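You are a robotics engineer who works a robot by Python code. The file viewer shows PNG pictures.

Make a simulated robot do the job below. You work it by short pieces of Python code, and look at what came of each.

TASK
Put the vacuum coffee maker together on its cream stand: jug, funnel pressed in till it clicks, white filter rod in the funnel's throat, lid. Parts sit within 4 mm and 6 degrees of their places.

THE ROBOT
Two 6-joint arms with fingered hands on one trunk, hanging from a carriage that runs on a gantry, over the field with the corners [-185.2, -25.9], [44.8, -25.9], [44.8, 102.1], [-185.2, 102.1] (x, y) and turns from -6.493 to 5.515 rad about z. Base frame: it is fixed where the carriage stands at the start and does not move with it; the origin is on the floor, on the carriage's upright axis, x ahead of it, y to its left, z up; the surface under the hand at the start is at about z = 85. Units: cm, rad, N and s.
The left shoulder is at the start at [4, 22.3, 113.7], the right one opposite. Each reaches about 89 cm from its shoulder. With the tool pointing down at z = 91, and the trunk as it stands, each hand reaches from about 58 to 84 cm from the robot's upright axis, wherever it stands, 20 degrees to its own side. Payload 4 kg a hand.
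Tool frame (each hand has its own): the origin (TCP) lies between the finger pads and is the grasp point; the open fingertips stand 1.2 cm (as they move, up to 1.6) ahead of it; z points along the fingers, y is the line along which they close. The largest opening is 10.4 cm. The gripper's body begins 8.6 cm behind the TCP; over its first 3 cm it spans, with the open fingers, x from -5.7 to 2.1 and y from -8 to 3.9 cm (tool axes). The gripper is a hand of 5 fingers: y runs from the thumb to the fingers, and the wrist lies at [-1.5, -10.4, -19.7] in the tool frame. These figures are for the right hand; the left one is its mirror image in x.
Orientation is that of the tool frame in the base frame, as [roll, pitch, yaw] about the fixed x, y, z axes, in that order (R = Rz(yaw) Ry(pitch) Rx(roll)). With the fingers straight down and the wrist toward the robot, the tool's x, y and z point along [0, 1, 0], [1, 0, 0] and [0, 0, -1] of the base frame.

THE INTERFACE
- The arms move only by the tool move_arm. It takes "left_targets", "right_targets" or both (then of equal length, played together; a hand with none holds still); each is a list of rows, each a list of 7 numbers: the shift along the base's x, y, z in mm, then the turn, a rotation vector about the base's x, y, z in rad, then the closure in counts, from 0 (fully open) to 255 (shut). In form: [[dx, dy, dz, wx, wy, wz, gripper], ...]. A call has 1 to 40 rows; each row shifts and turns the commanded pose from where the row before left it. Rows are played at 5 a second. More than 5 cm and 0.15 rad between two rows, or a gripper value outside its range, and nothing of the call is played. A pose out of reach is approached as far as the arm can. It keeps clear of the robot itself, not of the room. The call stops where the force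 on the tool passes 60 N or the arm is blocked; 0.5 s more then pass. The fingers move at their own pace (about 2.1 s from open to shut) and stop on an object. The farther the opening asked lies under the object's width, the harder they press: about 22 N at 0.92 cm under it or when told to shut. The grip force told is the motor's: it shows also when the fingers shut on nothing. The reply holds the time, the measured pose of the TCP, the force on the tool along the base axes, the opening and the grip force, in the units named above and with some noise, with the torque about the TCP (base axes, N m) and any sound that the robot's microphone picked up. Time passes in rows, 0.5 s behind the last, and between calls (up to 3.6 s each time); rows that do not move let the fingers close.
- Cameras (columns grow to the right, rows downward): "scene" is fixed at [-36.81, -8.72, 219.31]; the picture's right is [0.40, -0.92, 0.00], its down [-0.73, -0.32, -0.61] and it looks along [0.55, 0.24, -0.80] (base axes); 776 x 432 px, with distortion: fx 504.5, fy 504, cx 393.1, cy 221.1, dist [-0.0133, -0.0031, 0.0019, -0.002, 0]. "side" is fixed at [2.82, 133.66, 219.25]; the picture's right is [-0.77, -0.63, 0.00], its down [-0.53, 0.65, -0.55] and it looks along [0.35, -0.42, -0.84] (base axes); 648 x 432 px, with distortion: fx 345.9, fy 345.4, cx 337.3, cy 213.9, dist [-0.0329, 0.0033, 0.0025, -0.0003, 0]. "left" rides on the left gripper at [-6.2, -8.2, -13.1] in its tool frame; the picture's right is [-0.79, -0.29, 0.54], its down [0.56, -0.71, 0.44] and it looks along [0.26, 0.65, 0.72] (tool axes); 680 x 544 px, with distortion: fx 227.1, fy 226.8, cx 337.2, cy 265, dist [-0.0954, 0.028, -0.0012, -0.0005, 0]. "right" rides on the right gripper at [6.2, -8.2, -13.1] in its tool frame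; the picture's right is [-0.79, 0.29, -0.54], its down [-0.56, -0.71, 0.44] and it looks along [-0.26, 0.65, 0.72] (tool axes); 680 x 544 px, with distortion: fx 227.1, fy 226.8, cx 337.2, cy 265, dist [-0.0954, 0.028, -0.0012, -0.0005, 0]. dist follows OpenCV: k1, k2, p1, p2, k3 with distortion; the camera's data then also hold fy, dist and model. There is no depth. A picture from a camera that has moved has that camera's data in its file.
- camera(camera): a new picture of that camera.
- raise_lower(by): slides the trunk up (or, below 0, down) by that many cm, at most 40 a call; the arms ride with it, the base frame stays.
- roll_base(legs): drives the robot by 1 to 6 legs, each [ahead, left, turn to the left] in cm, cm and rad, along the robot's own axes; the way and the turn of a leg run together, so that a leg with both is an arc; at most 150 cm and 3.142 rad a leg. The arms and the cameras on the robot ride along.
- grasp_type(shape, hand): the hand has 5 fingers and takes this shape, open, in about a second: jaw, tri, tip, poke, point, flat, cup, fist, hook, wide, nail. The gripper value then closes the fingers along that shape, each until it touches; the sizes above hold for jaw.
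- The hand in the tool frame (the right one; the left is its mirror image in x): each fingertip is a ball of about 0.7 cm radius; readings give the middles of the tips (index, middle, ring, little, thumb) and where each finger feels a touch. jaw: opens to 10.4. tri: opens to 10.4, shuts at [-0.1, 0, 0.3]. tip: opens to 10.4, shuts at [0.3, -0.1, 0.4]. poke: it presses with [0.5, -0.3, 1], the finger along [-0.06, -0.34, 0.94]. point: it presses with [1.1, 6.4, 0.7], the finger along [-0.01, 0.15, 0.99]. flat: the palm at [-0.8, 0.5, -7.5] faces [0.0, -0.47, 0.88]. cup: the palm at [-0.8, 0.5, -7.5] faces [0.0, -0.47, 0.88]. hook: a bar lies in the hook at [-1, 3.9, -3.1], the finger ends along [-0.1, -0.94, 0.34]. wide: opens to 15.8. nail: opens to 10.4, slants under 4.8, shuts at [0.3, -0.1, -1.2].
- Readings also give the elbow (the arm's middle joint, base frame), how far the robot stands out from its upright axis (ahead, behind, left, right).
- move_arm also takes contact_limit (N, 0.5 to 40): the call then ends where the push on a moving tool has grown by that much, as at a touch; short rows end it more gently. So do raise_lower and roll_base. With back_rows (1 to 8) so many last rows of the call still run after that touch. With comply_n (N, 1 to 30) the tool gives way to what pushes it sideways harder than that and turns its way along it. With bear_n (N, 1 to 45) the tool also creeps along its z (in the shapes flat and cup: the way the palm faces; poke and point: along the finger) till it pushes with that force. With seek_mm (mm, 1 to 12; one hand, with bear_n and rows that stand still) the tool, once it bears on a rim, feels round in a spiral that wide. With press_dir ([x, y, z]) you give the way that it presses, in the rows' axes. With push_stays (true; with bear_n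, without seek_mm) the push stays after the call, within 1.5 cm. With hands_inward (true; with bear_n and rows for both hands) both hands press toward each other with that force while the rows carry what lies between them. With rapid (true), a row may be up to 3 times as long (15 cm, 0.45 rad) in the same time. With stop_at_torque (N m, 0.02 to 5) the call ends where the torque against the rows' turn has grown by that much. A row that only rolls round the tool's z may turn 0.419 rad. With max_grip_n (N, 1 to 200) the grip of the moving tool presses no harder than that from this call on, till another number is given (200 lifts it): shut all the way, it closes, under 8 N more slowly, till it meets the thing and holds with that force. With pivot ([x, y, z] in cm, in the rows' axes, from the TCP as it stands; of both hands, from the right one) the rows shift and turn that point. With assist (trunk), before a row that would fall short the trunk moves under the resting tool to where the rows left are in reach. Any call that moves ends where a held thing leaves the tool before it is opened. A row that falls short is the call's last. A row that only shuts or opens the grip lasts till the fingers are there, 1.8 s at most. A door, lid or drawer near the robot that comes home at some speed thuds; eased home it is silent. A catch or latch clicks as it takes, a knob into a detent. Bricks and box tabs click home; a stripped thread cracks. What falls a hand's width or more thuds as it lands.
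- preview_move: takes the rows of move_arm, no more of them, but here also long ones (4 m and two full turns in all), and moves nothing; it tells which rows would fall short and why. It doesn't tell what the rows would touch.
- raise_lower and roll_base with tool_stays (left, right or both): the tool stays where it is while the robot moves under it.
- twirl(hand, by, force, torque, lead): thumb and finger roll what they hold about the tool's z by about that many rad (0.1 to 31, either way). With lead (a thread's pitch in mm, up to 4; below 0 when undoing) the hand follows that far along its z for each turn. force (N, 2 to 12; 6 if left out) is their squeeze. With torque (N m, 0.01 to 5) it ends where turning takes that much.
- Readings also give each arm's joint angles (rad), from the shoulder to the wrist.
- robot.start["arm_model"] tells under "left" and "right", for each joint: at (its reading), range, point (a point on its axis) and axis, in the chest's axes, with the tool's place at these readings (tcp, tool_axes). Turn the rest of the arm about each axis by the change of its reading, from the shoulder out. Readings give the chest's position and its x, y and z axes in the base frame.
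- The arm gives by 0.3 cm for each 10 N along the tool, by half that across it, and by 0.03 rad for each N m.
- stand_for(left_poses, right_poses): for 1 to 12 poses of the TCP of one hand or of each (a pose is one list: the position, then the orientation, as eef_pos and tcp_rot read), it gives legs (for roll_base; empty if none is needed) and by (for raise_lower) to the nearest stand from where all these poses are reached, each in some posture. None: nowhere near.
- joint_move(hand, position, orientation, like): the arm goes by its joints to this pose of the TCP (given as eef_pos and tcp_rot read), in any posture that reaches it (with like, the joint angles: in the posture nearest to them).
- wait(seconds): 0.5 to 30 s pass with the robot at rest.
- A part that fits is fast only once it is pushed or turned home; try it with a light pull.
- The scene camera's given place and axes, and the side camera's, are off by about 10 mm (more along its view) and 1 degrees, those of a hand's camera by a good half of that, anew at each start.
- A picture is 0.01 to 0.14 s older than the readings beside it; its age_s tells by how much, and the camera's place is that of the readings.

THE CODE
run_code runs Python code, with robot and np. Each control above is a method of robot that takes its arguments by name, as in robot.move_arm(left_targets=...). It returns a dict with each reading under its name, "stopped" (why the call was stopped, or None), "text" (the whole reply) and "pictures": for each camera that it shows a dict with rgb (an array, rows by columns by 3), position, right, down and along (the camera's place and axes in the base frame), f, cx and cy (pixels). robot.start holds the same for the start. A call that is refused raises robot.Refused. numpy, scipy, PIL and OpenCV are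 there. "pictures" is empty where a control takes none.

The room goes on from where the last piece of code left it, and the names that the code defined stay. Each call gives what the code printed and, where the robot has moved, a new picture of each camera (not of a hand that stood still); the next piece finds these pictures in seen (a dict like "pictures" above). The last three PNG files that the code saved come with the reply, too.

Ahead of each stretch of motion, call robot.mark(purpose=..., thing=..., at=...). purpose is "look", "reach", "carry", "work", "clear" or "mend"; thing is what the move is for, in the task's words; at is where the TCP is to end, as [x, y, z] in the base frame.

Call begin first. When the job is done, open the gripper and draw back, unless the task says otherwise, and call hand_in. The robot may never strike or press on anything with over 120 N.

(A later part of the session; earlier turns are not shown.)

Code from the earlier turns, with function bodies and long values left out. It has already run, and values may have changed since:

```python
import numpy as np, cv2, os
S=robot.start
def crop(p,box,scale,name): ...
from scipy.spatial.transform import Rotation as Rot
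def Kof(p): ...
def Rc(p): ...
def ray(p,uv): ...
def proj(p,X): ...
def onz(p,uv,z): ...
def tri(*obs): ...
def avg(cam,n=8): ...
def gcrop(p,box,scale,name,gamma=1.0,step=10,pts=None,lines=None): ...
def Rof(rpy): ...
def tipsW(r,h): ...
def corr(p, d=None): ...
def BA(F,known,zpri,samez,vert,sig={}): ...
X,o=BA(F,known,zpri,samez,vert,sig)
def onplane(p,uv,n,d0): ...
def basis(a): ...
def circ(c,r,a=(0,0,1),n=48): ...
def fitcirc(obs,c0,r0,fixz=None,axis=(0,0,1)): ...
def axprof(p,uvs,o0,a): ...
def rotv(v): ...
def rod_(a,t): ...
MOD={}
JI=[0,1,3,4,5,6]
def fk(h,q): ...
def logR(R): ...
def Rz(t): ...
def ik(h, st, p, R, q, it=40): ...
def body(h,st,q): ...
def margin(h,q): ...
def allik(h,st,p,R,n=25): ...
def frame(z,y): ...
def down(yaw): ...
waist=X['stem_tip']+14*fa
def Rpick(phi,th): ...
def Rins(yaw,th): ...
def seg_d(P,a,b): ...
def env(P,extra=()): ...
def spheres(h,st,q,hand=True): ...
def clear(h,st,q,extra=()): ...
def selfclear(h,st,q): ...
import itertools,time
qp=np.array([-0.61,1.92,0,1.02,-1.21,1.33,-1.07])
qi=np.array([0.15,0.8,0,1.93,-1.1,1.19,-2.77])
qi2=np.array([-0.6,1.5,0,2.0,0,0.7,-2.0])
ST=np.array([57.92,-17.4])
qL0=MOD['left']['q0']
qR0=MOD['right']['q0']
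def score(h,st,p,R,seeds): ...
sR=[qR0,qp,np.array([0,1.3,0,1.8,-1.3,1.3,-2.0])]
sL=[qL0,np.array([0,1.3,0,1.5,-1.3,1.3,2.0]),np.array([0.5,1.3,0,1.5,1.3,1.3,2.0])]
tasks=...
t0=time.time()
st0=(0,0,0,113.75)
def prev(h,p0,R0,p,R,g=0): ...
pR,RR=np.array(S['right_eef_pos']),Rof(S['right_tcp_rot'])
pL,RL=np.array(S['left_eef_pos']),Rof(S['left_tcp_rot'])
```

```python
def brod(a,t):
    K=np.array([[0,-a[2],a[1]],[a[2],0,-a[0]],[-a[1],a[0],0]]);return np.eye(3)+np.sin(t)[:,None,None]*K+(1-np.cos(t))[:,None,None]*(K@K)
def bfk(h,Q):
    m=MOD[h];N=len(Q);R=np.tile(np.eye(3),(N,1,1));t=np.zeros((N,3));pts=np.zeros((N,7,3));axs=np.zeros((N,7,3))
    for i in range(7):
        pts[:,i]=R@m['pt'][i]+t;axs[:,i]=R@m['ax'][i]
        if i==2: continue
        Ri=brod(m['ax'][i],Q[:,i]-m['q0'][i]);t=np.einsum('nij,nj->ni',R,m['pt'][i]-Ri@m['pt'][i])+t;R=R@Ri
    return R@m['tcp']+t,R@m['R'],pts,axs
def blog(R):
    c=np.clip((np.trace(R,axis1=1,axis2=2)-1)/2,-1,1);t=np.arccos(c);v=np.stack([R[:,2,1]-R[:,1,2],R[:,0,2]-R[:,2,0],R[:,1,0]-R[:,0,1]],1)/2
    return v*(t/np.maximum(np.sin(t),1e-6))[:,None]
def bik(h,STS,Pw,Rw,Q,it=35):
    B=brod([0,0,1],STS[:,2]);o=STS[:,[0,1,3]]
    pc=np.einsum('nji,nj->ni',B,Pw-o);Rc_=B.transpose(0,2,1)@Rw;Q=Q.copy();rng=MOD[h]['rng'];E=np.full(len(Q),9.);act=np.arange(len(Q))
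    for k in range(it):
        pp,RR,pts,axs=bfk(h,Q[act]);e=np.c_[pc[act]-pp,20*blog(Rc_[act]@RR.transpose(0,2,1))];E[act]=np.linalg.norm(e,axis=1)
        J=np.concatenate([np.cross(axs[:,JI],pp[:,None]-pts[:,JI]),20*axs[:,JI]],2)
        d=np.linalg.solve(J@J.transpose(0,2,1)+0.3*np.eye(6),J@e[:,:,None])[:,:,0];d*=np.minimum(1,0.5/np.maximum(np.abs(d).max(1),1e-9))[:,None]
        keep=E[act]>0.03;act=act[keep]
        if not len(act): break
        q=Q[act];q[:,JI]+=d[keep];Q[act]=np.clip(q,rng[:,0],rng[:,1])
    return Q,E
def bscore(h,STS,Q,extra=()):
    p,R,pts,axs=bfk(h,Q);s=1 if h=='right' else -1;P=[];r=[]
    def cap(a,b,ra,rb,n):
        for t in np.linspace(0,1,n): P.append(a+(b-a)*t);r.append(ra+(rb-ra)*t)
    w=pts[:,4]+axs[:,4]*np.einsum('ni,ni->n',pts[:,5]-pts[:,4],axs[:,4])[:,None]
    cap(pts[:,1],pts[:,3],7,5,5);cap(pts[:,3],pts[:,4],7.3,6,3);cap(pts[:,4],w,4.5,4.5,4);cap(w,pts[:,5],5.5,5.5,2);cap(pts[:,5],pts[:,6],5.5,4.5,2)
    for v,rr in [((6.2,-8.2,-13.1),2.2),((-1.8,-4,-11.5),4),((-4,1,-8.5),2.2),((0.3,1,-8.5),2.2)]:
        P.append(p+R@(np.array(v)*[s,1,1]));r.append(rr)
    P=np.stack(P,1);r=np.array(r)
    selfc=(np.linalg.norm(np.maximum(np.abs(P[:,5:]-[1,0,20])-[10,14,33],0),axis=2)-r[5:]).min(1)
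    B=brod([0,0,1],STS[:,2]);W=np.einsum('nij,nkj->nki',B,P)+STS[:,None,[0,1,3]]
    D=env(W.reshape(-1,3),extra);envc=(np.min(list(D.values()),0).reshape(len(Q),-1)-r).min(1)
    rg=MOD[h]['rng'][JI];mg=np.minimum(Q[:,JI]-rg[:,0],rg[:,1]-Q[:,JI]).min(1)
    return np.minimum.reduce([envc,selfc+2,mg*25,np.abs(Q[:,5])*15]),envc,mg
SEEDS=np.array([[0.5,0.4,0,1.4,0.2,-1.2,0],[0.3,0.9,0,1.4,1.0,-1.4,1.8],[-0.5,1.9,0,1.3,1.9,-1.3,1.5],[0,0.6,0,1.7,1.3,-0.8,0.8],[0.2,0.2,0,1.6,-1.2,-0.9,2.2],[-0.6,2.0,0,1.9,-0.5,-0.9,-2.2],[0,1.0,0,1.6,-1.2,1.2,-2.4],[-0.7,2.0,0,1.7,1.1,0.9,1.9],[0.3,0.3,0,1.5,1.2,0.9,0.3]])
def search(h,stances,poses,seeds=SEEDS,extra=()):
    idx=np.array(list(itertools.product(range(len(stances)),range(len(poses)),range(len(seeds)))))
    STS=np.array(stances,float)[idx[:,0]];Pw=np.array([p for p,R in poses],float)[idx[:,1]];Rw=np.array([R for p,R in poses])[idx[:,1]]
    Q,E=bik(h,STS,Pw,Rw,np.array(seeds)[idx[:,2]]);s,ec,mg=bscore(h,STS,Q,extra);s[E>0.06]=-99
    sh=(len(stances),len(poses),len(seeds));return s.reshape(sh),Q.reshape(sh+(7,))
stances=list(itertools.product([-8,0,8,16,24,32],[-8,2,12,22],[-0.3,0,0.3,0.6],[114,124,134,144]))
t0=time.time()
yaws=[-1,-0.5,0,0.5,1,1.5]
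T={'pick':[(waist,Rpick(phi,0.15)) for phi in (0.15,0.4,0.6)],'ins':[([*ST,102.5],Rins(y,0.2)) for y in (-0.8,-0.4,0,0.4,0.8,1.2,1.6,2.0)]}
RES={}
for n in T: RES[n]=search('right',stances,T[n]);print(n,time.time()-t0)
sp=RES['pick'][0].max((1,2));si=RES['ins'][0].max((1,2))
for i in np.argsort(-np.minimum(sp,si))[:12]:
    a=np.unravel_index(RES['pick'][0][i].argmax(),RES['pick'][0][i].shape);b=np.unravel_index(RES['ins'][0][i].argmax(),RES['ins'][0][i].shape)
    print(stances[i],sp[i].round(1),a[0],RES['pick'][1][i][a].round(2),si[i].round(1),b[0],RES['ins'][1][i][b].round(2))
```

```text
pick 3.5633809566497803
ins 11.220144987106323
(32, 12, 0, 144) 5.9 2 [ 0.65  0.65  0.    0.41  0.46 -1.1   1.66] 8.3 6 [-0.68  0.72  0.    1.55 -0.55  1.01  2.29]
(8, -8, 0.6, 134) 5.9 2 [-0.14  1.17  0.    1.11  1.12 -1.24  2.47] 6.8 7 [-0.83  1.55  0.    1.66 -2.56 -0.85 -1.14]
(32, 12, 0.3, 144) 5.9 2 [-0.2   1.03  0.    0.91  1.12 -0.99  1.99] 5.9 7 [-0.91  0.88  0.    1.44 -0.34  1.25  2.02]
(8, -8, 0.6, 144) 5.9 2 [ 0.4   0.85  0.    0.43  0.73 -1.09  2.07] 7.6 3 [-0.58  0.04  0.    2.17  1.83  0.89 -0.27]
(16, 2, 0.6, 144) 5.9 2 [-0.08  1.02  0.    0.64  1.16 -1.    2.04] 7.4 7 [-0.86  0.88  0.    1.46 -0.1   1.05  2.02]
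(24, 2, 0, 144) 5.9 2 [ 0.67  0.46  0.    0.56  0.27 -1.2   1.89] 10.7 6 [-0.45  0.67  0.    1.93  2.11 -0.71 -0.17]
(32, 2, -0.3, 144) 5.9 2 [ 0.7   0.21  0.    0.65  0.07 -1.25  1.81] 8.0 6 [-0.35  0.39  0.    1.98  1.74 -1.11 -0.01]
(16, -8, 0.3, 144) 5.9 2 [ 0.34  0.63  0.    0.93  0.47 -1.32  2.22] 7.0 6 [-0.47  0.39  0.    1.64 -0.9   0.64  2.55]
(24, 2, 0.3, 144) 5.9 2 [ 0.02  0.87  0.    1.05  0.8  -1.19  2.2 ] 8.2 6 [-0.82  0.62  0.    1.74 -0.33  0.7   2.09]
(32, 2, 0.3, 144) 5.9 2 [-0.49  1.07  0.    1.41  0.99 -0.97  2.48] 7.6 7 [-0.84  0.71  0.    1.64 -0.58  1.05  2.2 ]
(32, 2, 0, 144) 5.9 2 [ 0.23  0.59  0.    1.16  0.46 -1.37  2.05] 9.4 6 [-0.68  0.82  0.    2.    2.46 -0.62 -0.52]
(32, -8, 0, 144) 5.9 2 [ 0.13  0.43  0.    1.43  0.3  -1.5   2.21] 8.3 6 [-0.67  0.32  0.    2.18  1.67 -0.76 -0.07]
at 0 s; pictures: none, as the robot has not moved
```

```python
ROD=('rod',([57.4,-42.9,85],[57.4,-42.9,98],1.0))
SN=np.array([[0.3,0.5,0,1.2,0.3,-1.2,0],[0.2,0.8,0,1.1,0.8,-1.2,2.0],[-0.5,0.9,0,1.7,2.0,-0.8,-0.3],[0,0.6,0,1.7,1.3,-0.8,0.8],[0.2,0.1,0,1.6,-0.8,-1.1,1.0],[0,0.6,0,1.5,0.8,-1.2,-1.5]])
stances=[s for s in itertools.product([8,14,20,26],[-6,2,10],[0,0.2,0.4],[134,140,146,152]) if s[0]+66.8*np.cos(s[2])-42*np.sin(s[2])<84]
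yaws=[-1,-0.5,0,0.5,1,1.5]
iy=(0.4,0.8,1.0,1.2,1.4,1.6,2.0)
T={'pick':[(waist,Rpick(phi,0.15)) for phi in (0.15,0.4)],'ins':[([*ST,102.5],Rins(y,0.25)) for y in iy],'ins_hi':[([*ST,117],Rins(y,0.25)) for y in iy]}
for n,p in {'jug':[77,-26.9,97.9],'jugpl':[*ST,99.9],'rod':[57.4,-42.9,98],'rodpl':[*ST,112],'rodhi':[*ST,128],'lid':[41.6,-34.5,88],'lidpl':[*ST,118]}.items(): T[n]=[(p,down(y)) for y in yaws]
RES={};t0=time.time()
for n in T:
    s,Q=search('right',stances,T[n],SN,extra=[ROD] if n in('pick','ins','ins_hi','jug','jugpl') else [])
    s[Q[...,5]>0]=-99;RES[n]=(s,Q)
print(time.time()-t0)
M=np.array([RES[n][0].max((1,2)) for n in T]).T
M2=M.copy();M2[:,0]+=3
print(list(T))
for i in np.argsort(-M2.min(1))[:10]: print(stances[i],M[i].round(1))
i=np.argsort(-M2.min(1))[0]
for n in T:
    s,Q=RES[n];print(n)
    for j in range(s.shape[1]):
        k=s[i,j].argmax()
        if s[i,j,k]>0: print('   ',j,s[i,j,k].round(1),Q[i,j,k].round(2))
```

```text
8.381855964660645
['pick', 'ins', 'ins_hi', 'jug', 'jugpl', 'rod', 'rodpl', 'rodhi', 'lid', 'lidpl']
(8, 2, 0, 152) [-99.   10.8  14.    9.7  10.9  10.3   7.5   0.8   7.7   6.1]
(8, -6, 0.4, 152) [-99.    7.    7.5  10.   15.4  10.3  10.6   5.6   7.7   8. ]
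(8, -6, 0.4, 146) [-99.    5.8   6.4  10.   12.2   6.9   8.    5.4   5.    6.3]
(8, -6, 0.4, 140) [-99.    2.2   2.1   9.2   8.    4.    6.3   6.1   2.1   5.5]
(8, 10, 0.2, 152) [-99.    9.4  14.6  10.   17.1  10.3  12.4   9.6   7.7  10.8]
(8, 2, 0.2, 152) [-99.    8.7  15.4  10.   14.5  10.3  11.1   5.7   7.7   8.4]
(8, 2, 0.2, 146) [-99.    7.   11.4  10.   10.2  10.3   8.4   4.9   7.7   6.5]
(8, 2, 0.2, 140) [-99.    7.    8.1  10.    6.6   9.9   6.5   2.    6.9   5.4]
(8, 10, 0.2, 140) [-99.    6.9   7.4  10.   12.5  10.3  10.3   9.1   7.7   9. ]
(8, 10, 0.2, 146) [-99.    7.1  11.3  10.   14.7  10.3  10.8   7.5   7.7  10.3]
pick
ins
    1 2.4 [-0.23  0.01  0.    1.68  1.02 -0.16  0.39]
    2 5.0 [-0.18  0.17  0.    1.65  1.44 -0.33  0.1 ]
    3 8.0 [-0.1   0.28  0.    1.55  1.67 -0.54 -0.06]
    4 10.8 [ 0.01  0.33  0.    1.41  1.77 -0.78 -0.16]
    5 7.0 [ 0.15  0.35  0.    1.22  1.79 -1.04 -0.25]
    6 2.2 [ 0.68  0.3   0.    0.38  1.62 -1.55 -0.64]
ins_hi
    0 1.9 [-0.3  -0.32  0.    1.84 -1.13 -0.24  2.26]
    1 7.3 [-0.27 -0.09  0.    2.09  0.31 -0.48  1.02]
    2 8.2 [-0.24  0.12  0.    2.09  0.66 -0.55  0.88]
    3 9.1 [-0.18  0.31  0.    2.04  1.04 -0.61  0.7 ]
    4 10.8 [-0.09  0.44  0.    1.94  1.4  -0.72  0.48]
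    5 13.9 [ 0.03  0.49  0.    1.79  1.64 -0.93  0.3 ]
    6 14.0 [ 0.32  0.44  0.    1.42  1.76 -1.45  0.07]
jug
    1 8.1 [ 0.79 -0.04  0.    0.36 -0.56 -0.65  0.89]
    2 9.7 [ 0.76  0.03  0.    0.54  0.05 -0.65 -0.04]
jugpl
    0 0.8 [ 0.15 -0.37  0.    1.34 -0.96 -1.24  1.2 ]
    1 1.8 [ 0.06 -0.33  0.    1.53 -0.68 -1.04  0.61]
    2 4.5 [ 0.05 -0.22  0.    1.66 -0.21 -1.06 -0.02]
    3 8.2 [ 0.09 -0.07  0.    1.68  0.24 -1.21 -0.53]
    4 10.9 [ 0.21  0.04  0.    1.58  0.57 -1.43 -0.98]
    5 8.3 [ 0.37  0.06  0.    1.38  0.71 -1.67 -1.42]
rod
    0 10.3 [ 0.15  0.21  0.    1.36 -0.35 -1.17  1.09]
    1 10.2 [ 0.06  0.33  0.    1.47 -0.01 -0.97  0.58]
    2 10.2 [ 0.05  0.46  0.    1.49  0.49 -0.9  -0.04]
    3 9.3 [ 0.14  0.56  0.    1.37  0.97 -1.03 -0.73]
    4 8.5 [ 0.36  0.56  0.    1.09  1.15 -1.33 -1.34]
    5 8.1 [ 0.73  0.48  0.    0.52  0.96 -1.58 -1.99]
rodpl
    2 2.6 [ 0.14 -0.3   0.    1.95 -0.26 -1.43 -0.11]
    3 7.5 [ 0.18 -0.1   0.    1.97  0.2  -1.58 -0.45]
    4 6.8 [ 0.28  0.05  0.    1.88  0.59 -1.74 -0.78]
    5 1.4 [ 0.41  0.09  0.    1.7   0.79 -1.95 -1.16]
rodhi
    2 0.8 [ 0.47 -0.37  0.    2.12 -0.38 -1.9  -0.2 ]
lid
    0 2.6 [-0.27  0.03  0.    1.47 -0.64 -0.93  1.34]
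    1 1.9 [-0.36  0.13  0.    1.56 -0.35 -0.67  0.79]
    2 2.2 [-0.38  0.27  0.    1.63  0.25 -0.61  0.03]
    3 3.6 [-0.33  0.43  0.    1.62  0.84 -0.75 -0.71]
    4 6.9 [-0.19  0.49  0.    1.5   1.14 -1.05 -1.29]
    5 7.7 [-0.01  0.46  0.    1.33  1.13 -1.41 -1.74]
lidpl
    2 1.7 [ 0.24 -0.33  0.    2.04 -0.31 -1.61 -0.15]
    3 6.1 [ 0.28 -0.12  0.    2.07  0.19 -1.76 -0.41]
    4 3.1 [ 0.35  0.06  0.    1.98  0.62 -1.88 -0.67]
at 0 s; pictures: none, as the robot has not moved
```

```python
print(list(T))
for i in range(len(stances)):
    if M[i,0]>1 and M[i,1]>3: print(stances[i],M[i].round(1))
```

```text
['pick', 'ins', 'ins_hi', 'jug', 'jugpl', 'rod', 'rodpl', 'rodhi', 'lid', 'lidpl']
(8, -6, 0.4, 134) [  4.6   4.3 -99.    8.    4.2 -99.    5.5   2.2   1.9   5.6]
(14, -6, 0.2, 134) [  4.6   3.6  -1.7   6.9   1.9   3.2 -99.  -99.    3.    0.4]
(14, -6, 0.2, 140) [  4.6   6.2   0.4   8.    4.2   7.4 -99.  -99.    3.6 -99. ]
(20, -6, 0.2, 140) [  4.6   4.8  -0.4   7.    1.5   6.1 -99.  -99.    2.6 -99. ]
(20, -6, 0.2, 146) [  4.6   6.8   2.9   8.7   6.4  10.3   0.1 -99.    5.6 -99. ]
(20, -6, 0.4, 152) [  4.6   3.6   2.1  10.    9.7  10.3   1.5 -99.    6.6 -99. ]
(26, -6, 0.2, 140) [  4.6   3.    0.4   7.7   1.    3.  -99.  -99.    2.2 -99. ]
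(26, -6, 0.2, 146) [  4.6   6.3  -0.4   8.    4.9   7.8 -99.  -99.    4.4 -99. ]
(26, -6, 0.2, 152) [  4.6   7.    3.9   9.8   9.3  10.3   0.9 -99.    7.7 -99. ]
at 0 s; pictures: none, as the robot has not moved
```

```python
stances=[s for s in itertools.product([14,18,22,26],[-6,-2,2,6],[0.1,0.2,0.3,0.4],[140,144,148]) if s[0]+66.8*np.cos(s[2])-42*np.sin(s[2])<84]
TA={'pick':[(waist,Rpick(phi,0.25)) for phi in (0.45,)],'pickhi':[(waist+[-3,3,12],Rpick(phi,0.25)) for phi in (0.45,)],'jug':[([77,-26.9,97.9],down(y)) for y in (0,0.3,0.6)],'jugpl':[([*ST,99.9],down(y)) for y in (0.3,0.6,0.9,1.2)],'jugplhi':[([*ST,105],down(y)) for y in (0.3,0.6,0.9,1.2)]}
RA={}
for n in TA:
    s,Q=search('right',stances,TA[n],SN,extra=[ROD]);s[Q[...,5]>0]=-99;RA[n]=(s,Q)
MA=np.array([RA[n][0].max((1,2)) for n in TA]).T
MA2=MA.copy();MA2[:,0]+=3
for i in np.argsort(-MA2.min(1))[:14]:
    print(stances[i],MA[i].round(1),RA['pick'][1][i,0,RA['pick'][0][i,0].argmax()].round(2),RA['jugpl'][0][i].max(1).round(1))
```

```text
(22, -6, 0.2, 148) [3.9 5.  9.5 7.3 3.9] [ 0.5   0.49  0.    0.66  0.25 -1.33  2.09] [-99.    3.5   6.5   7.3]
(18, -6, 0.4, 148) [4.  6.9 9.8 6.7 3.2] [ 0.4   0.67  0.    0.59  0.46 -1.26  2.12] [6.7 6.  6.  6.7]
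(18, -6, 0.2, 144) [4.  3.  8.  6.2 4.2] [ 0.69  0.49  0.    0.48  0.18 -1.33  2.04] [0.1 4.4 6.2 5.3]
(18, -2, 0.4, 144) [4.  6.9 9.8 4.  3. ] [ 0.37  0.77  0.    0.67  0.55 -1.34  2.08] [3.1 2.8 3.1 4. ]
(14, -6, 0.3, 140) [4.  2.4 7.7 5.7 3.2] [ 0.71  0.6   0.    0.49  0.25 -1.4   2.04] [5.  2.9 3.5 5.7]
(18, -6, 0.3, 144) [4.  4.8 8.7 5.4 2.3] [ 0.47  0.62  0.    0.74  0.36 -1.42  2.12] [3.2 4.4 4.5 5.4]
(22, -6, 0.3, 148) [4.  6.9 9.8 5.8 2.3] [ 0.3   0.61  0.    0.84  0.42 -1.37  2.17] [1.9 5.2 5.1 5.8]
(18, -2, 0.3, 144) [4.  6.6 8.9 5.2 2.1] [ 0.67  0.64  0.    0.36  0.31 -1.24  1.97] [4.1 3.7 4.1 5.2]
(22, -2, 0.3, 148) [4.  6.9 9.8 5.6 2.1] [ 0.42  0.65  0.    0.61  0.42 -1.26  2.05] [5.2 4.7 4.8 5.6]
(18, -2, 0.2, 140) [4.  2.2 7.7 4.3 1.7] [ 0.71  0.57  0.    0.53  0.22 -1.41  1.98] [3.1 2.7 3.1 4.3]
(26, -6, 0.2, 148) [4.  5.5 9.3 5.1 1.6] [ 0.27  0.54  0.    0.99  0.34 -1.43  2.18] [-99.    1.5   4.5   5.1]
(22, -6, 0.2, 144) [3.9 2.7 7.7 4.6 1.5] [ 0.41  0.54  0.    0.92  0.31 -1.5   2.14] [-99.    2.3   3.8   4.6]
(14, -6, 0.4, 140) [4.  6.1 8.7 4.1 1.4] [ 0.46  0.74  0.    0.74  0.47 -1.47  2.13] [3.3 2.7 2.9 4.1]
(22, -2, 0.4, 148) [4.  6.9 9.8 4.7 1.3] [ 0.18  0.76  0.    0.78  0.62 -1.27  2.15] [4.5 4.  4.1 4.7]
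at 0 s; pictures: none, as the robot has not moved
```

```python
stA=(20,-4,0.3,145.75);stB=(8,8,0.25,145.75)
JUG=np.array([77.0,-26.9,97.8])
yawJ=0.5
qpre,e=ik('right',stA,JUG+[-4,0,15],down(yawJ),SN[0]);print(qpre,e)
stS=(0,0,0,145.75)
p_,R_,pts=body('right',stS,qpre);print(p_,Rot.from_matrix(R_).as_euler('xyz'),pts[3])
ts=np.linspace(0,1,11);Q=qR0+np.outer(ts,qpre-qR0)
s,ec,mg=bscore('right',np.tile(stS,(11,1)),Q)
for t,q,c in zip(ts,Q,ec): 
    b=body('right',stS,q);print(round(t,1),b[0].round(0),b[2][3].round(0),b[2][5].round(0),c.round(1))
for p,y in [(JUG,yawJ),(JUG+[0,0,6],yawJ),([*ST,104],1.1),([*ST,99.8],1.1)]:
    q,e=ik('right',stA,p,down(y),qpre);print(q.round(2),round(e,2),[v.round(1) for v in bscore('right',np.array([stA]),q[None],[ROD])])
```

```text
[-0.135  0.894  0.     2.26   0.724 -1.255  0.347] 0.00177015475066697
[ 43.864 -37.539 112.8  ] [ 3.142 -0.     1.771] [  4.095 -49.135 123.988]
0.0 [ 26. -36. 152.] [  1. -56. 152.] [ 16. -38. 172.] 3.5
0.1 [ 29. -27. 153.] [  4. -57. 150.] [ 19. -38. 170.] 3.1
0.2 [ 30. -21. 158.] [  6. -57. 148.] [ 22. -39. 168.] 3.0
0.3 [ 31. -18. 164.] [  8. -57. 145.] [ 25. -39. 166.] 3.1
0.4 [ 36. -21. 169.] [  9. -56. 142.] [ 27. -40. 163.] 3.5
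0.5 [ 43. -27. 170.] [ 10. -56. 139.] [ 30. -41. 159.] 4.1
0.6 [ 50. -34. 165.] [ 10. -55. 136.] [ 32. -42. 155.] 4.9
0.7 [ 56. -39. 154.] [ 10. -54. 133.] [ 34. -42. 150.] 6.0
0.8 [ 57. -42. 140.] [  8. -52. 129.] [ 35. -42. 144.] 7.0
0.9 [ 53. -41. 125.] [  7. -51. 126.] [ 35. -42. 138.] 6.9
1.0 [ 44. -38. 113.] [  4. -49. 124.] [ 34. -41. 133.] 7.3
[-0.03  0.47  0.    1.8   0.54 -1.11 -0.1 ] 0.0 [array([8.]), array([8.]), array([0.7])]
[-0.02  0.57  0.    1.95  0.59 -1.23  0.01] 0.01 [array([8.]), array([8.]), array([0.6])]
[-0.36  0.37  0.    2.43  0.68 -1.43 -0.44] 0.0 [array([2.1]), array([12.3]), array([0.1])]
[-0.38  0.3   0.    2.32  0.64 -1.36 -0.56] 0.0 [array([4.9]), array([11.4]), array([0.2])]
at 0 s; pictures: none, as the robot has not moved
```

```python
for st in [(20,-4,0.3,145.75),(19,-5,0.3,147.75),(18,-4,0.32,146.75),(18,-6,0.3,146.75),(17,-5,0.35,146.75)]:
    o=[]
    for p,R in [([*ST,102.5],down(1.2)),(waist,Rpick(0.45,0.25)),(waist,Rpick(0.45,0.0)),(waist,Rpick(0.3,0.25)),(waist+[-2,1,8],Rpick(0.45,0.25))]:
        q,e=ik('right',st,p,R,SN[1] if p[0]>70 else qpre,80);o.append((float(q[3].round(2)),float(round(e,2))))
    print(st,o)
```

```text
(20, -4, 0.3, 145.75) [(2.38, 0.0), (0.71, 0.0), (1.03, 0.01), (0.47, 0.0), (1.28, 0.0)]
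(19, -5, 0.3, 147.75) [(2.3, 0.0), (0.4, 0.01), (0.89, 0.0), (0.5, 1.43), (1.18, 0.01)]
(18, -4, 0.32, 146.75) [(2.31, 0.0), (0.22, 0.19), (0.87, 0.0), (0.51, 2.0), (1.14, 0.01)]
(18, -6, 0.3, 146.75) [(2.29, 0.0), (0.47, 0.02), (0.91, 0.0), (0.03, 1.26), (1.18, 0.01)]
(17, -5, 0.35, 146.75) [(2.3, 0.0), (0.22, 0.19), (0.87, 0.0), (0.5, 2.09), (1.15, 0.01)]
at 0 s; pictures: none, as the robot has not moved
```

```python
stA=(20,-4.5,0.3,146.25)
qpre,e=ik('right',stA,JUG+[-3,0,14],down(yawJ),qpre)
p_,R_,_=body('right',(0,0,0,146.25),qpre)
def fl(v): return [float(x) for x in v]
def rpy(R): return fl(Rot.from_matrix(R).as_euler('xyz'))
robot.mark(purpose='reach',thing='jug',at=fl(JUG))
r=robot.raise_lower(by=32.5);print(r['stopped'],r['chest position'])
r=robot.joint_move(hand='right',position=fl(p_),orientation=rpy(R_),like=fl(qpre));print(r['stopped'])
r=robot.grasp_type(shape='tri',hand='right');print(r['text']);print(qpre)
```

```text
None [-0.02, -0.08, 146.14]
None
t: 11.0
left_eef_pos: [59.19, 42.26, 152.84]
left_tcp_rot: [3.141, 0.001, 1.569]
left_wrist_force: [0.0, 0.1, -0.4]
left_ft_torque: [0.0, -0.03, 0.03]
left_opening: 10.38
left_grip_force: 0.1
left_shape: jaw
left_fingertips: [[-1.12, 5.79, 0.25], [0.96, 5.9, 0.43], [3.08, 5.84, -0.02], [5.55, 5.5, -1.78], [0.01, -5.93, 0.18]]
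left_joint angles: [-0.387, 2.536, 0.0, 1.196, -0.391, 0.871, 2.864]
left_elbow: [17.52, 41.93, 171.48]
right_eef_pos: [45.01, -37.29, 111.71]
right_tcp_rot: [-3.141, 0.002, 1.768]
right_wrist_force: [0.1, 0.1, 0.2]
right_ft_torque: [0.0, 0.02, 0.01]
right_opening: 10.36
right_grip_force: 0.0
right_shape: tri
right_fingertips: [[1.07, 5.81, 0.32], [-1.11, 5.89, 0.38], [-2.63, -0.76, -5.13], [-4.16, -1.02, -5.68], [0.06, -5.88, 0.21]]
right_joint angles: [-0.072, 0.759, 0.0, 2.203, 0.674, -1.323, 0.246]
right_elbow: [5.17, -46.06, 121.04]
trunk travel left (down, up): [-71.5, 8.5]
robot x, y, heading: [-0.21, 0.33, 0.004]
stands out: [66.8, 9.4, 54.6, 54.0]
chest position: [0.04, -0.0, 146.3]
chest axes: [[1.0, 0.0, 0.0], [0.0, 1.0, 0.0], [0.0, 0.0, 1.0]]
[-0.076  0.765  0.     2.203  0.678 -1.317  0.245]
at 11 s; pictures: scene, right, left, side
```

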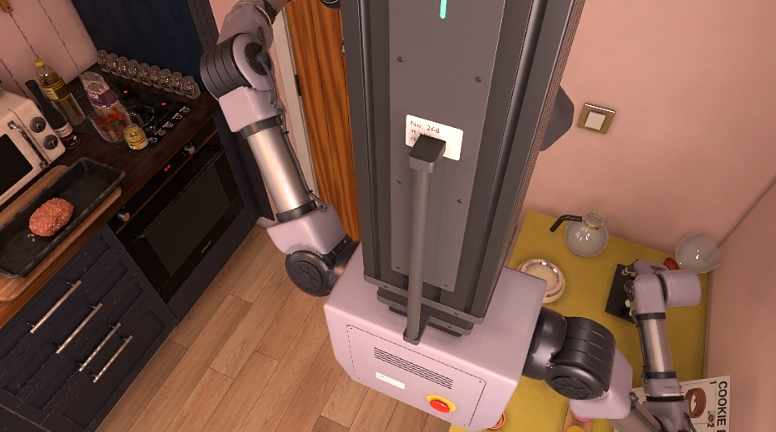

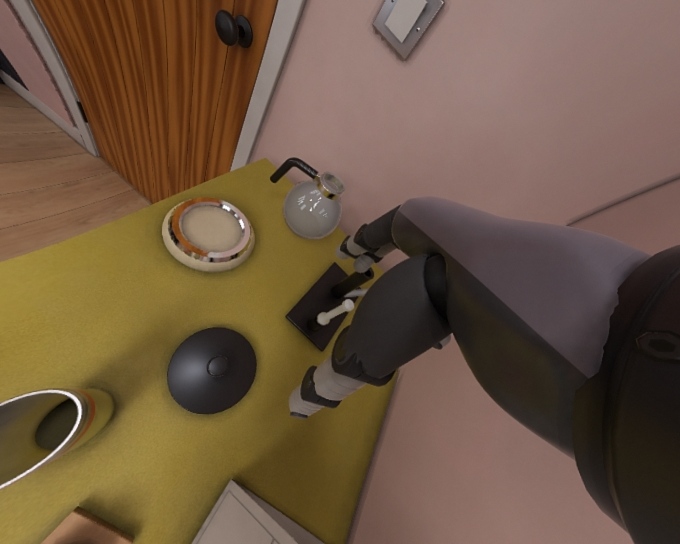

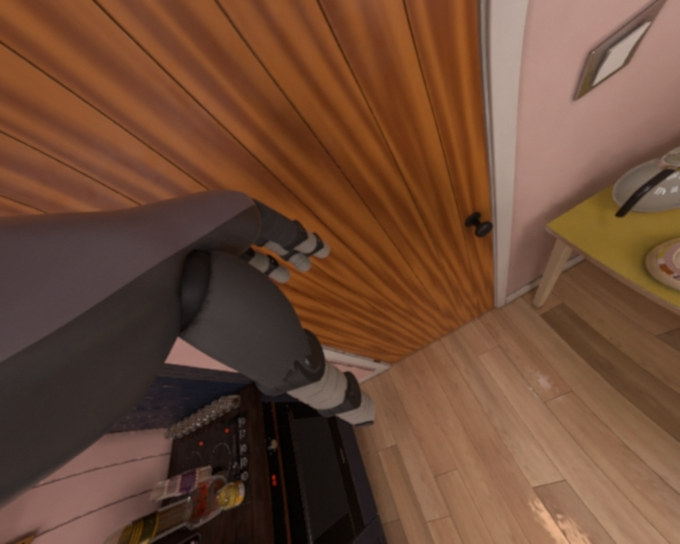

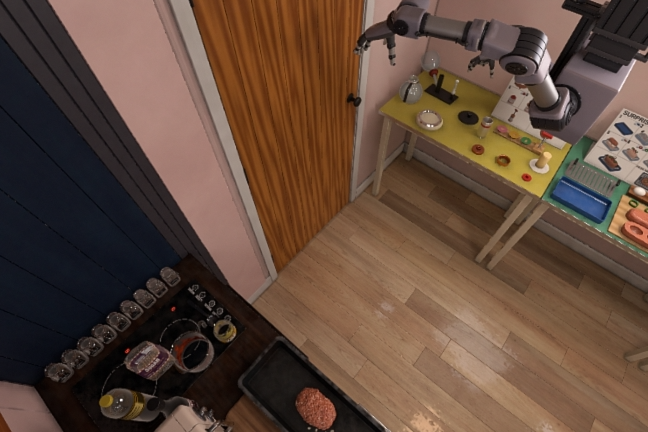

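```python
def grab(cam,n=6):
    p=avg(cam,n);p['cam']=cam;return p
r1=grab('right',8);sd1=grab('side',12);lf1=grab('left',6)
R1=corr(r1)
names=[n for n in X if n not in('leg','floorcorner','stand')]
pts=proj(R1,[X[n] for n in names]);print(dict(zip(names,pts.round(1).tolist())))
gcrop(R1,(255,145,385,260),9,'a.png',0.7,step=5,pts=pts)
gcrop(R1,(270,245,390,360),9,'b.png',0.55,step=5,pts=pts)
gcrop(R1,(150,185,275,420),5,'c.png',0.55,step=10,pts=pts,lines=[proj(R1,circ([57.92,-17.4,87.75],5.35)),proj(R1,circ([57.92,-17.4,87.75],6.43)),proj(R1,circ([41.54,-34.46,85.8],5.96))])
```

```text
{'plate_far_left': [334.7, 261.9], 'plate_near_left': [285.4, 316.0], 'plate_near_right': [321.9, 350.7], 'plate_far_right': [361.0, 288.8], 'tube_top': [367.9, 271.6], 'rod_top': [348.1, 304.7], 'rod_ball': [323.4, 318.1], 'jug_mouth': [333.3, 182.4], 'jug_ctr': [312.2, 210.2], 'handle_end': [273.5, 180.0], 'handle_bend': [293.8, 161.9], 'lid_knob': [218.5, 365.8], 'gasket': [389.7, 289.0], 'stem_gasket': [384.1, 290.7], 'stem_tip': [345.2, 295.1], 'bowl': [418.9, 286.0], 'corner': [265.7, 157.9], 'switch': [405.1, 14.1], 'doorknob': [227.1, 28.1], 'cup_top': [15.9, 435.8], 'pink': [5.8, 644.0], 'board_c': [231.5, 479.4], 'cardc': [79.6, 506.1], 'lid_rim': [215.5, 367.9]}
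at 11 s; pictures: a.png, b.png, c.png
```

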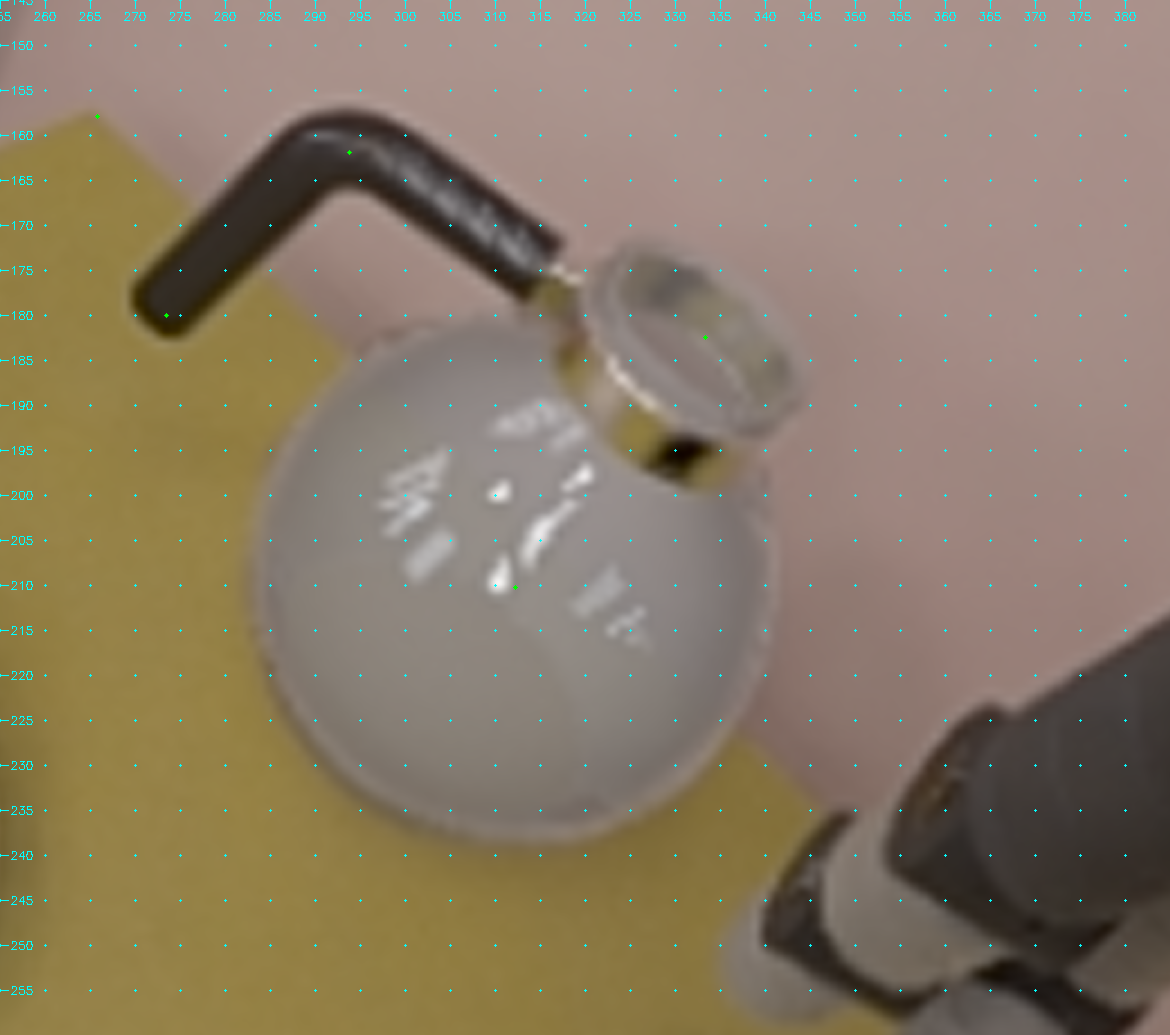

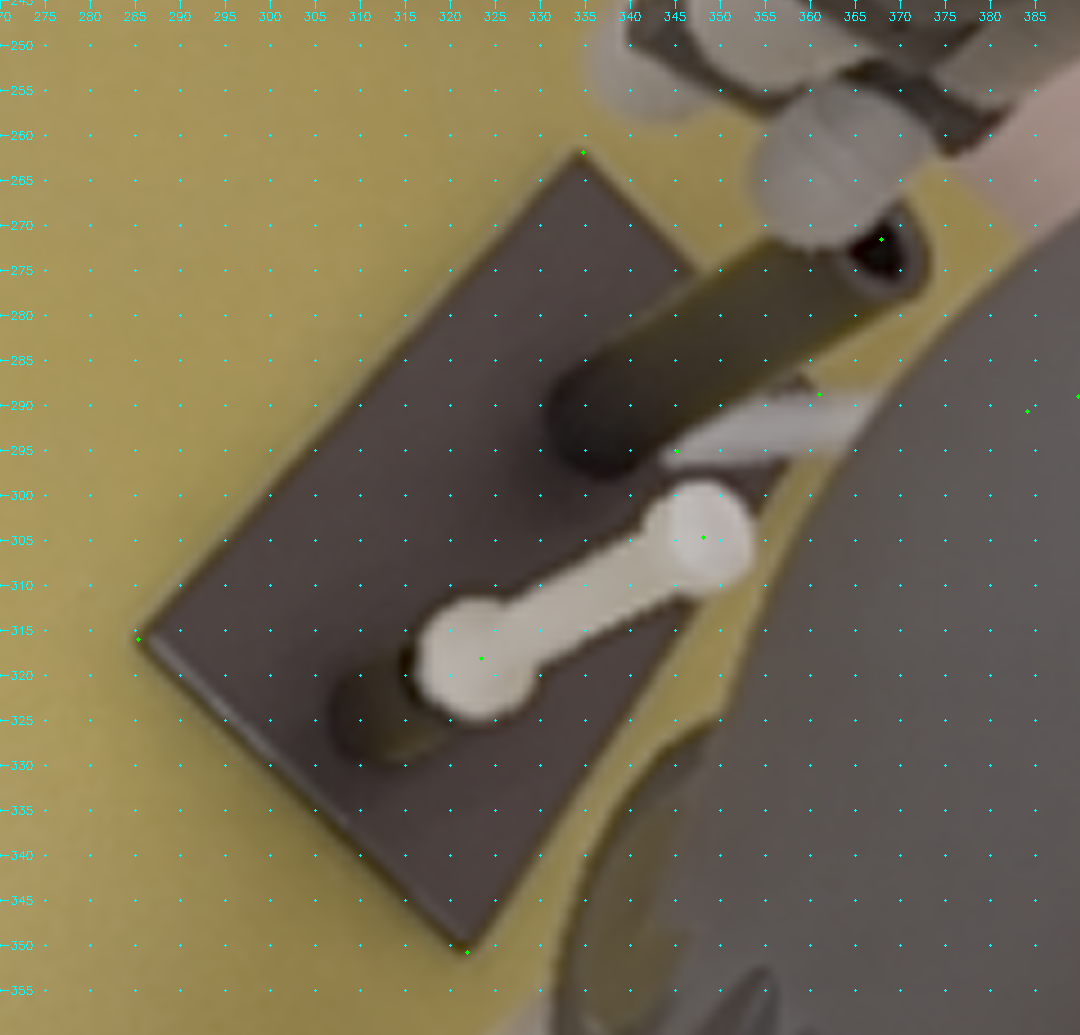

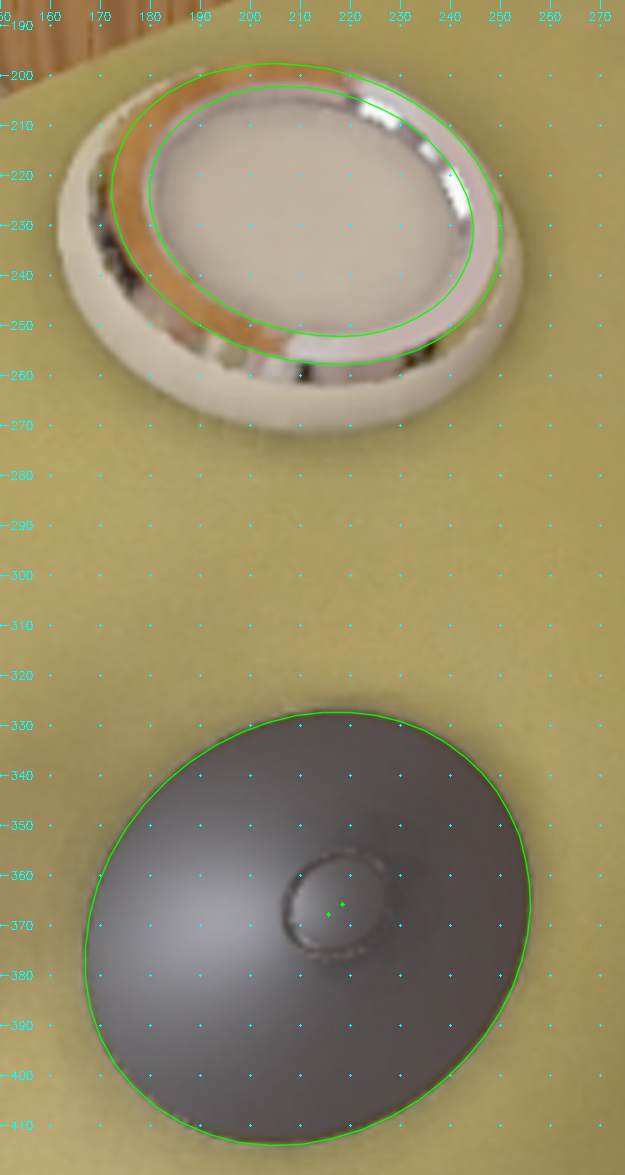

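```python
def leg(d,th):
    if abs(th)<1e-6: return [float(d[0]),float(d[1]),0.0]
    V=np.array([[np.sin(th),-(1-np.cos(th))],[1-np.cos(th),np.sin(th)]])/th;v=np.linalg.solve(V,d);return [float(v[0]),float(v[1]),float(th)]
def state(n=6,h='right'):
    rs=[robot.camera(camera='side') for i in range(n)]
    p=np.mean([r[h+'_eef_pos'] for r in rs],0);R=Rot.from_euler('xyz',[r[h+'_tcp_rot'] for r in rs]).mean().as_matrix()
    c=np.mean([r['chest position'] for r in rs],0);ax=np.mean([r['chest axes'] for r in rs],0)
    return dict(p=p,R=R,q=np.mean([r[h+'_joint angles'] for r in rs],0),st=(c[0],c[1],float(np.arctan2(ax[0][1],ax[0][0])),c[2]),F=np.mean([r[h+'_wrist_force'] for r in rs],0),T=np.mean([r[h+'_ft_torque'] for r in rs],0),op=np.mean([r[h+'_opening'] for r in rs]),tips=np.array(rs[-1][h+'_fingertips']),r=rs[-1])
r=robot.roll_base(legs=[leg([20,-4.5],0.3)]);print(r['text'])
s=state();print(s['p'],rpy(s['R']),s['st'],body('right',s['st'],s['q'])[0])
r2=grab('right',8);R2=corr(r2)
pts=proj(R2,[X[n] for n in names]);print(dict(zip(names,pts.round(1).tolist())))
gcrop(R2,(0,100,460,544),2.5,'a.png',0.7,step=20,pts=pts,lines=[proj(R2,circ([57.92,-17.4,87.75],5.35)),proj(R2,circ([57.92,-17.4,87.75],6.43)),proj(R2,circ([77,-26.9,98.95],2.87))])
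```

```text
t: 12.8
left_eef_pos: [63.89, 53.7, 152.92]
left_tcp_rot: [3.141, 0.0, 1.875]
left_wrist_force: [-0.2, 0.5, -0.1]
left_ft_torque: [0.0, 0.0, -0.02]
left_opening: 10.38
left_grip_force: 0.1
left_shape: jaw
left_fingertips: [[-1.12, 5.79, 0.25], [0.96, 5.9, 0.43], [3.08, 5.84, -0.02], [5.55, 5.5, -1.78], [0.01, -5.93, 0.18]]
left_joint angles: [-0.387, 2.536, 0.0, 1.196, -0.391, 0.871, 2.864]
left_elbow: [24.17, 40.66, 171.15]
right_eef_pos: [74.19, -26.75, 111.81]
right_tcp_rot: [-3.141, 0.001, 2.073]
right_wrist_force: [-0.1, 0.3, 0.4]
right_ft_torque: [0.01, 0.02, 0.02]
right_opening: 10.36
right_grip_force: 0.1
right_shape: tri
right_fingertips: [[1.07, 5.81, 0.32], [-1.11, 5.89, 0.38], [-2.65, -0.75, -5.49], [-4.21, -1.06, -6.15], [-0.01, -6.06, 0.15]]
right_joint angles: [-0.072, 0.759, 0.0, 2.203, 0.674, -1.325, 0.244]
right_elbow: [38.99, -46.9, 121.01]
trunk travel left (down, up): [-71.5, 8.5]
robot x, y, heading: [20.65, -4.5, 0.304]
stands out: [66.9, 9.4, 54.7, 54.0]
chest position: [20.12, -4.6, 146.22]
chest axes: [[0.9542, 0.299, 0.0], [-0.299, 0.9542, 0.0], [0.0, 0.0, 1.0]]
Traceback (most recent call last):
  File "code23", line 11, in <module>
    s=state();print(s['p'],rpy(s['R']),s['st'],body('right',s['st'],s['q'])[0])
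  File "code23", line 7, in state
    p=np.mean([r[h+'_eef_pos'] for r in rs],0);R=Rot.from_euler('xyz',[r[h+'_tcp_rot'] for r in rs]).mean().as_matrix()
               ~^^^^^^^^^^^^^^
KeyError: 'right_eef_pos'
at 13 s; pictures: scene, right, left, side
```

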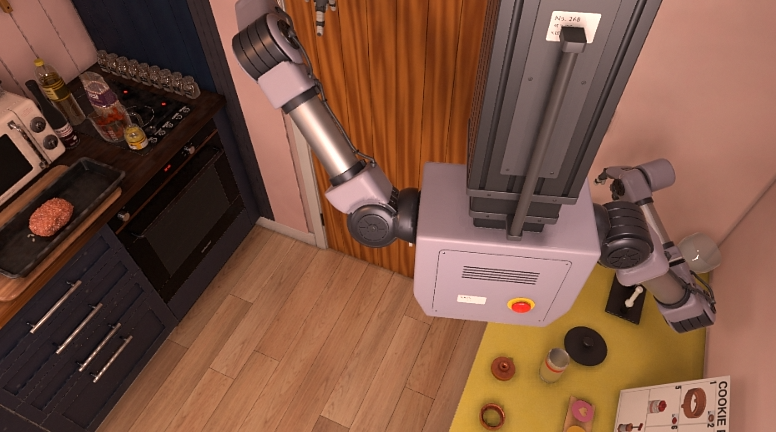

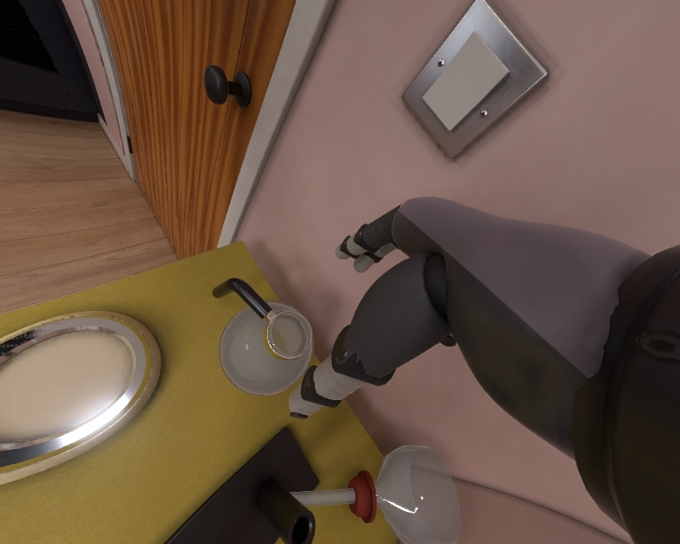

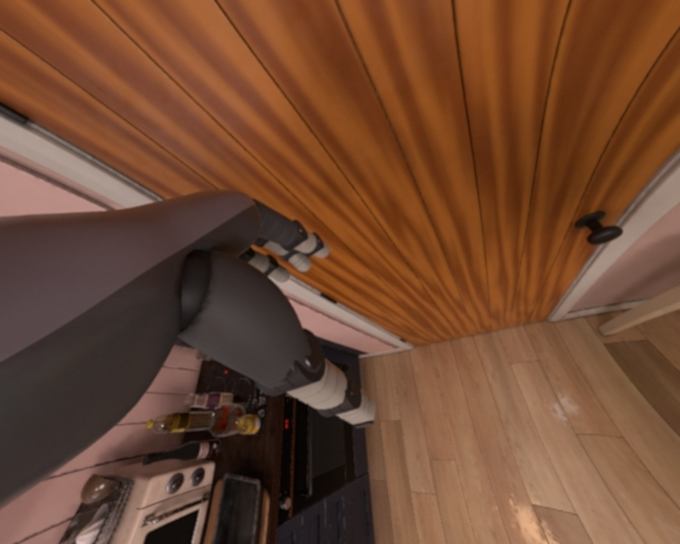

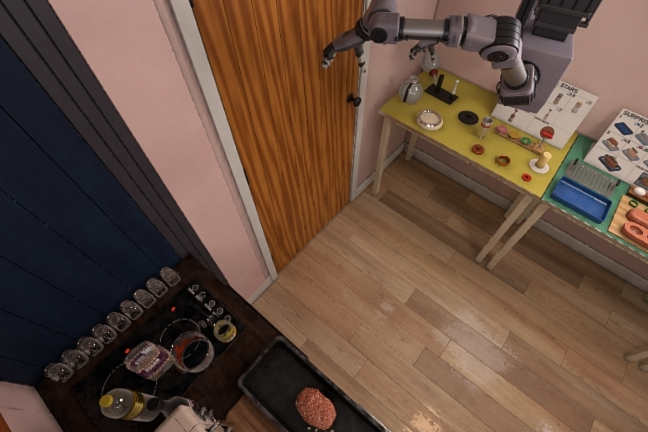

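```python
LAST=r
t=[robot.camera(camera='right') for i in range(4)];print(t[0].keys());print([x['pictures']['right']['position'] for x in t],[x['pictures']['right']['along'] for x in t])
r2=grab('right',10);R2=corr(r2)
def mount(rr):
    p=rr['pictures']['right'];R=Rof(rr['right_tcp_rot']);return R.T@(p['position']-np.array(rr['right_eef_pos'])),R.T@Rc(p).T
print(mount(S))
rr=dict(LAST);rr['pictures']={'right':r2};print(mount(rr))
pts=proj(R2,[X[n] for n in names]);print(dict(zip(names,pts.round(1).tolist())))
gcrop(R2,(205,230,330,400),6,'a.png',0.7,step=5,pts=pts,lines=[proj(R2,circ([77,-26.9,98.95],2.87))])
gcrop(R2,(245,415,470,544),6,'b.png',0.6,step=10,pts=pts)
gcrop(R2,(0,300,180,500),5,'c.png',0.7,step=10,lines=[proj(R2,circ([57.92,-17.4,87.75],5.35)),proj(R2,circ([57.92,-17.4,87.75],6.43))])
```

```text
dict_keys(['stopped', 'text', 'taken', 'pictures'])
[array([ 64.11, -25.24, 124.94]), array([ 64.11, -25.24, 124.94]), array([ 64.11, -25.24, 124.94]), array([ 64.11, -25.24, 124.94])] [array([ 0.69 ,  0.084, -0.719]), array([ 0.69 ,  0.084, -0.719]), array([ 0.69 ,  0.084, -0.719]), array([ 0.69 ,  0.084, -0.719])]
(array([  6.085,  -8.229, -13.005]), array([[-0.788, -0.559, -0.256],
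       [ 0.29 , -0.705,  0.648],
       [-0.543,  0.437,  0.718]]))
(array([  6.163,  -8.116, -13.131]), array([[-0.789, -0.558, -0.258],
       [ 0.288, -0.707,  0.646],
       [-0.543,  0.435,  0.719]]))
{'plate_far_left': [289.1, 426.4], 'plate_near_left': [120.9, 596.9], 'plate_near_right': [134.3, 790.4], 'plate_far_right': [320.0, 478.9], 'tube_top': [305.1, 530.7], 'rod_top': [116.8, 954.7], 'rod_ball': [168.0, 672.5], 'jug_mouth': [293.5, 333.2], 'jug_ctr': [269.2, 346.5], 'handle_end': [220.6, 293.1], 'handle_bend': [240.7, 284.8], 'lid_knob': [-6554.2, 7815.8], 'gasket': [365.6, 494.1], 'stem_gasket': [355.4, 495.2], 'stem_tip': [284.1, 500.4], 'bowl': [418.7, 490.2], 'corner': [243.3, 241.6], 'switch': [464.5, 86.1], 'doorknob': [217.6, 85.0], 'cup_top': [2439913.9, -1746212.0], 'pink': [6394602.5, -6466482.7], 'board_c': [-1118997.7, 1697990.4], 'cardc': [-5508382062.2, 5107197239.3], 'lid_rim': [-2961.8, 3827.0]}
Traceback (most recent call last):
  File "code24", line 10, in <module>
    gcrop(R2,(205,230,330,400),6,'a.png',0.7,step=5,pts=pts,lines=[proj(R2,circ([77,-26.9,98.95],2.87))])
    ~~~~~^^^^^^^^^^^^^^^^^^^^^^^^^^^^^^^^^^^^^^^^^^^^^^^^^^^^^^^^^^^^^^^^^^^^^^^^^^^^^^^^^^^^^^^^^^^^^^^^
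  File "code2", line 46, in gcrop
    cv2.circle(im,(int(round((u[0]-x0)*scale)),int(round((u[1]-y0)*scale))),2,(0,255,0),-1)
    ~~~~~~~~~~^^^^^^^^^^^^^^^^^^^^^^^^^^^^^^^^^^^^^^^^^^^^^^^^^^^^^^^^^^^^^^^^^^^^^^^^^^^^^
cv2.error: OpenCV(4.12.0) :-1: error: (-5:Bad argument) in function 'circle'
> Overload resolution failed:
>  - Can't parse 'center'. Sequence item with index 0 has a wrong type
>  - Can't parse 'center'. Sequence item with index 0 has a wrong type
at 13 s; pictures: none, as the robot has not moved
```

```python
def inview(p,P):
    P=np.atleast_2d(np.array(P,float));c=(P-p['position'])@Rc(p).T;ok=(c[:,2]>0)&(np.hypot(c[:,0],c[:,1])<2.2*c[:,2]);return proj(p,P[ok])
pts=inview(R2,[X[n] for n in names])
gcrop(R2,(205,230,330,400),6,'a.png',0.7,step=10,pts=pts,lines=[proj(R2,circ([77,-26.9,98.95],2.87))])
gcrop(R2,(245,415,470,544),6,'b.png',0.6,step=10,pts=pts)
gcrop(R2,(0,300,180,500),5,'c.png',0.7,step=10,lines=[proj(R2,circ([57.92,-17.4,87.75],5.35)),proj(R2,circ([57.92,-17.4,87.75],6.43))])
```

```text
at 13 s; pictures: a.png, b.png, c.png
```

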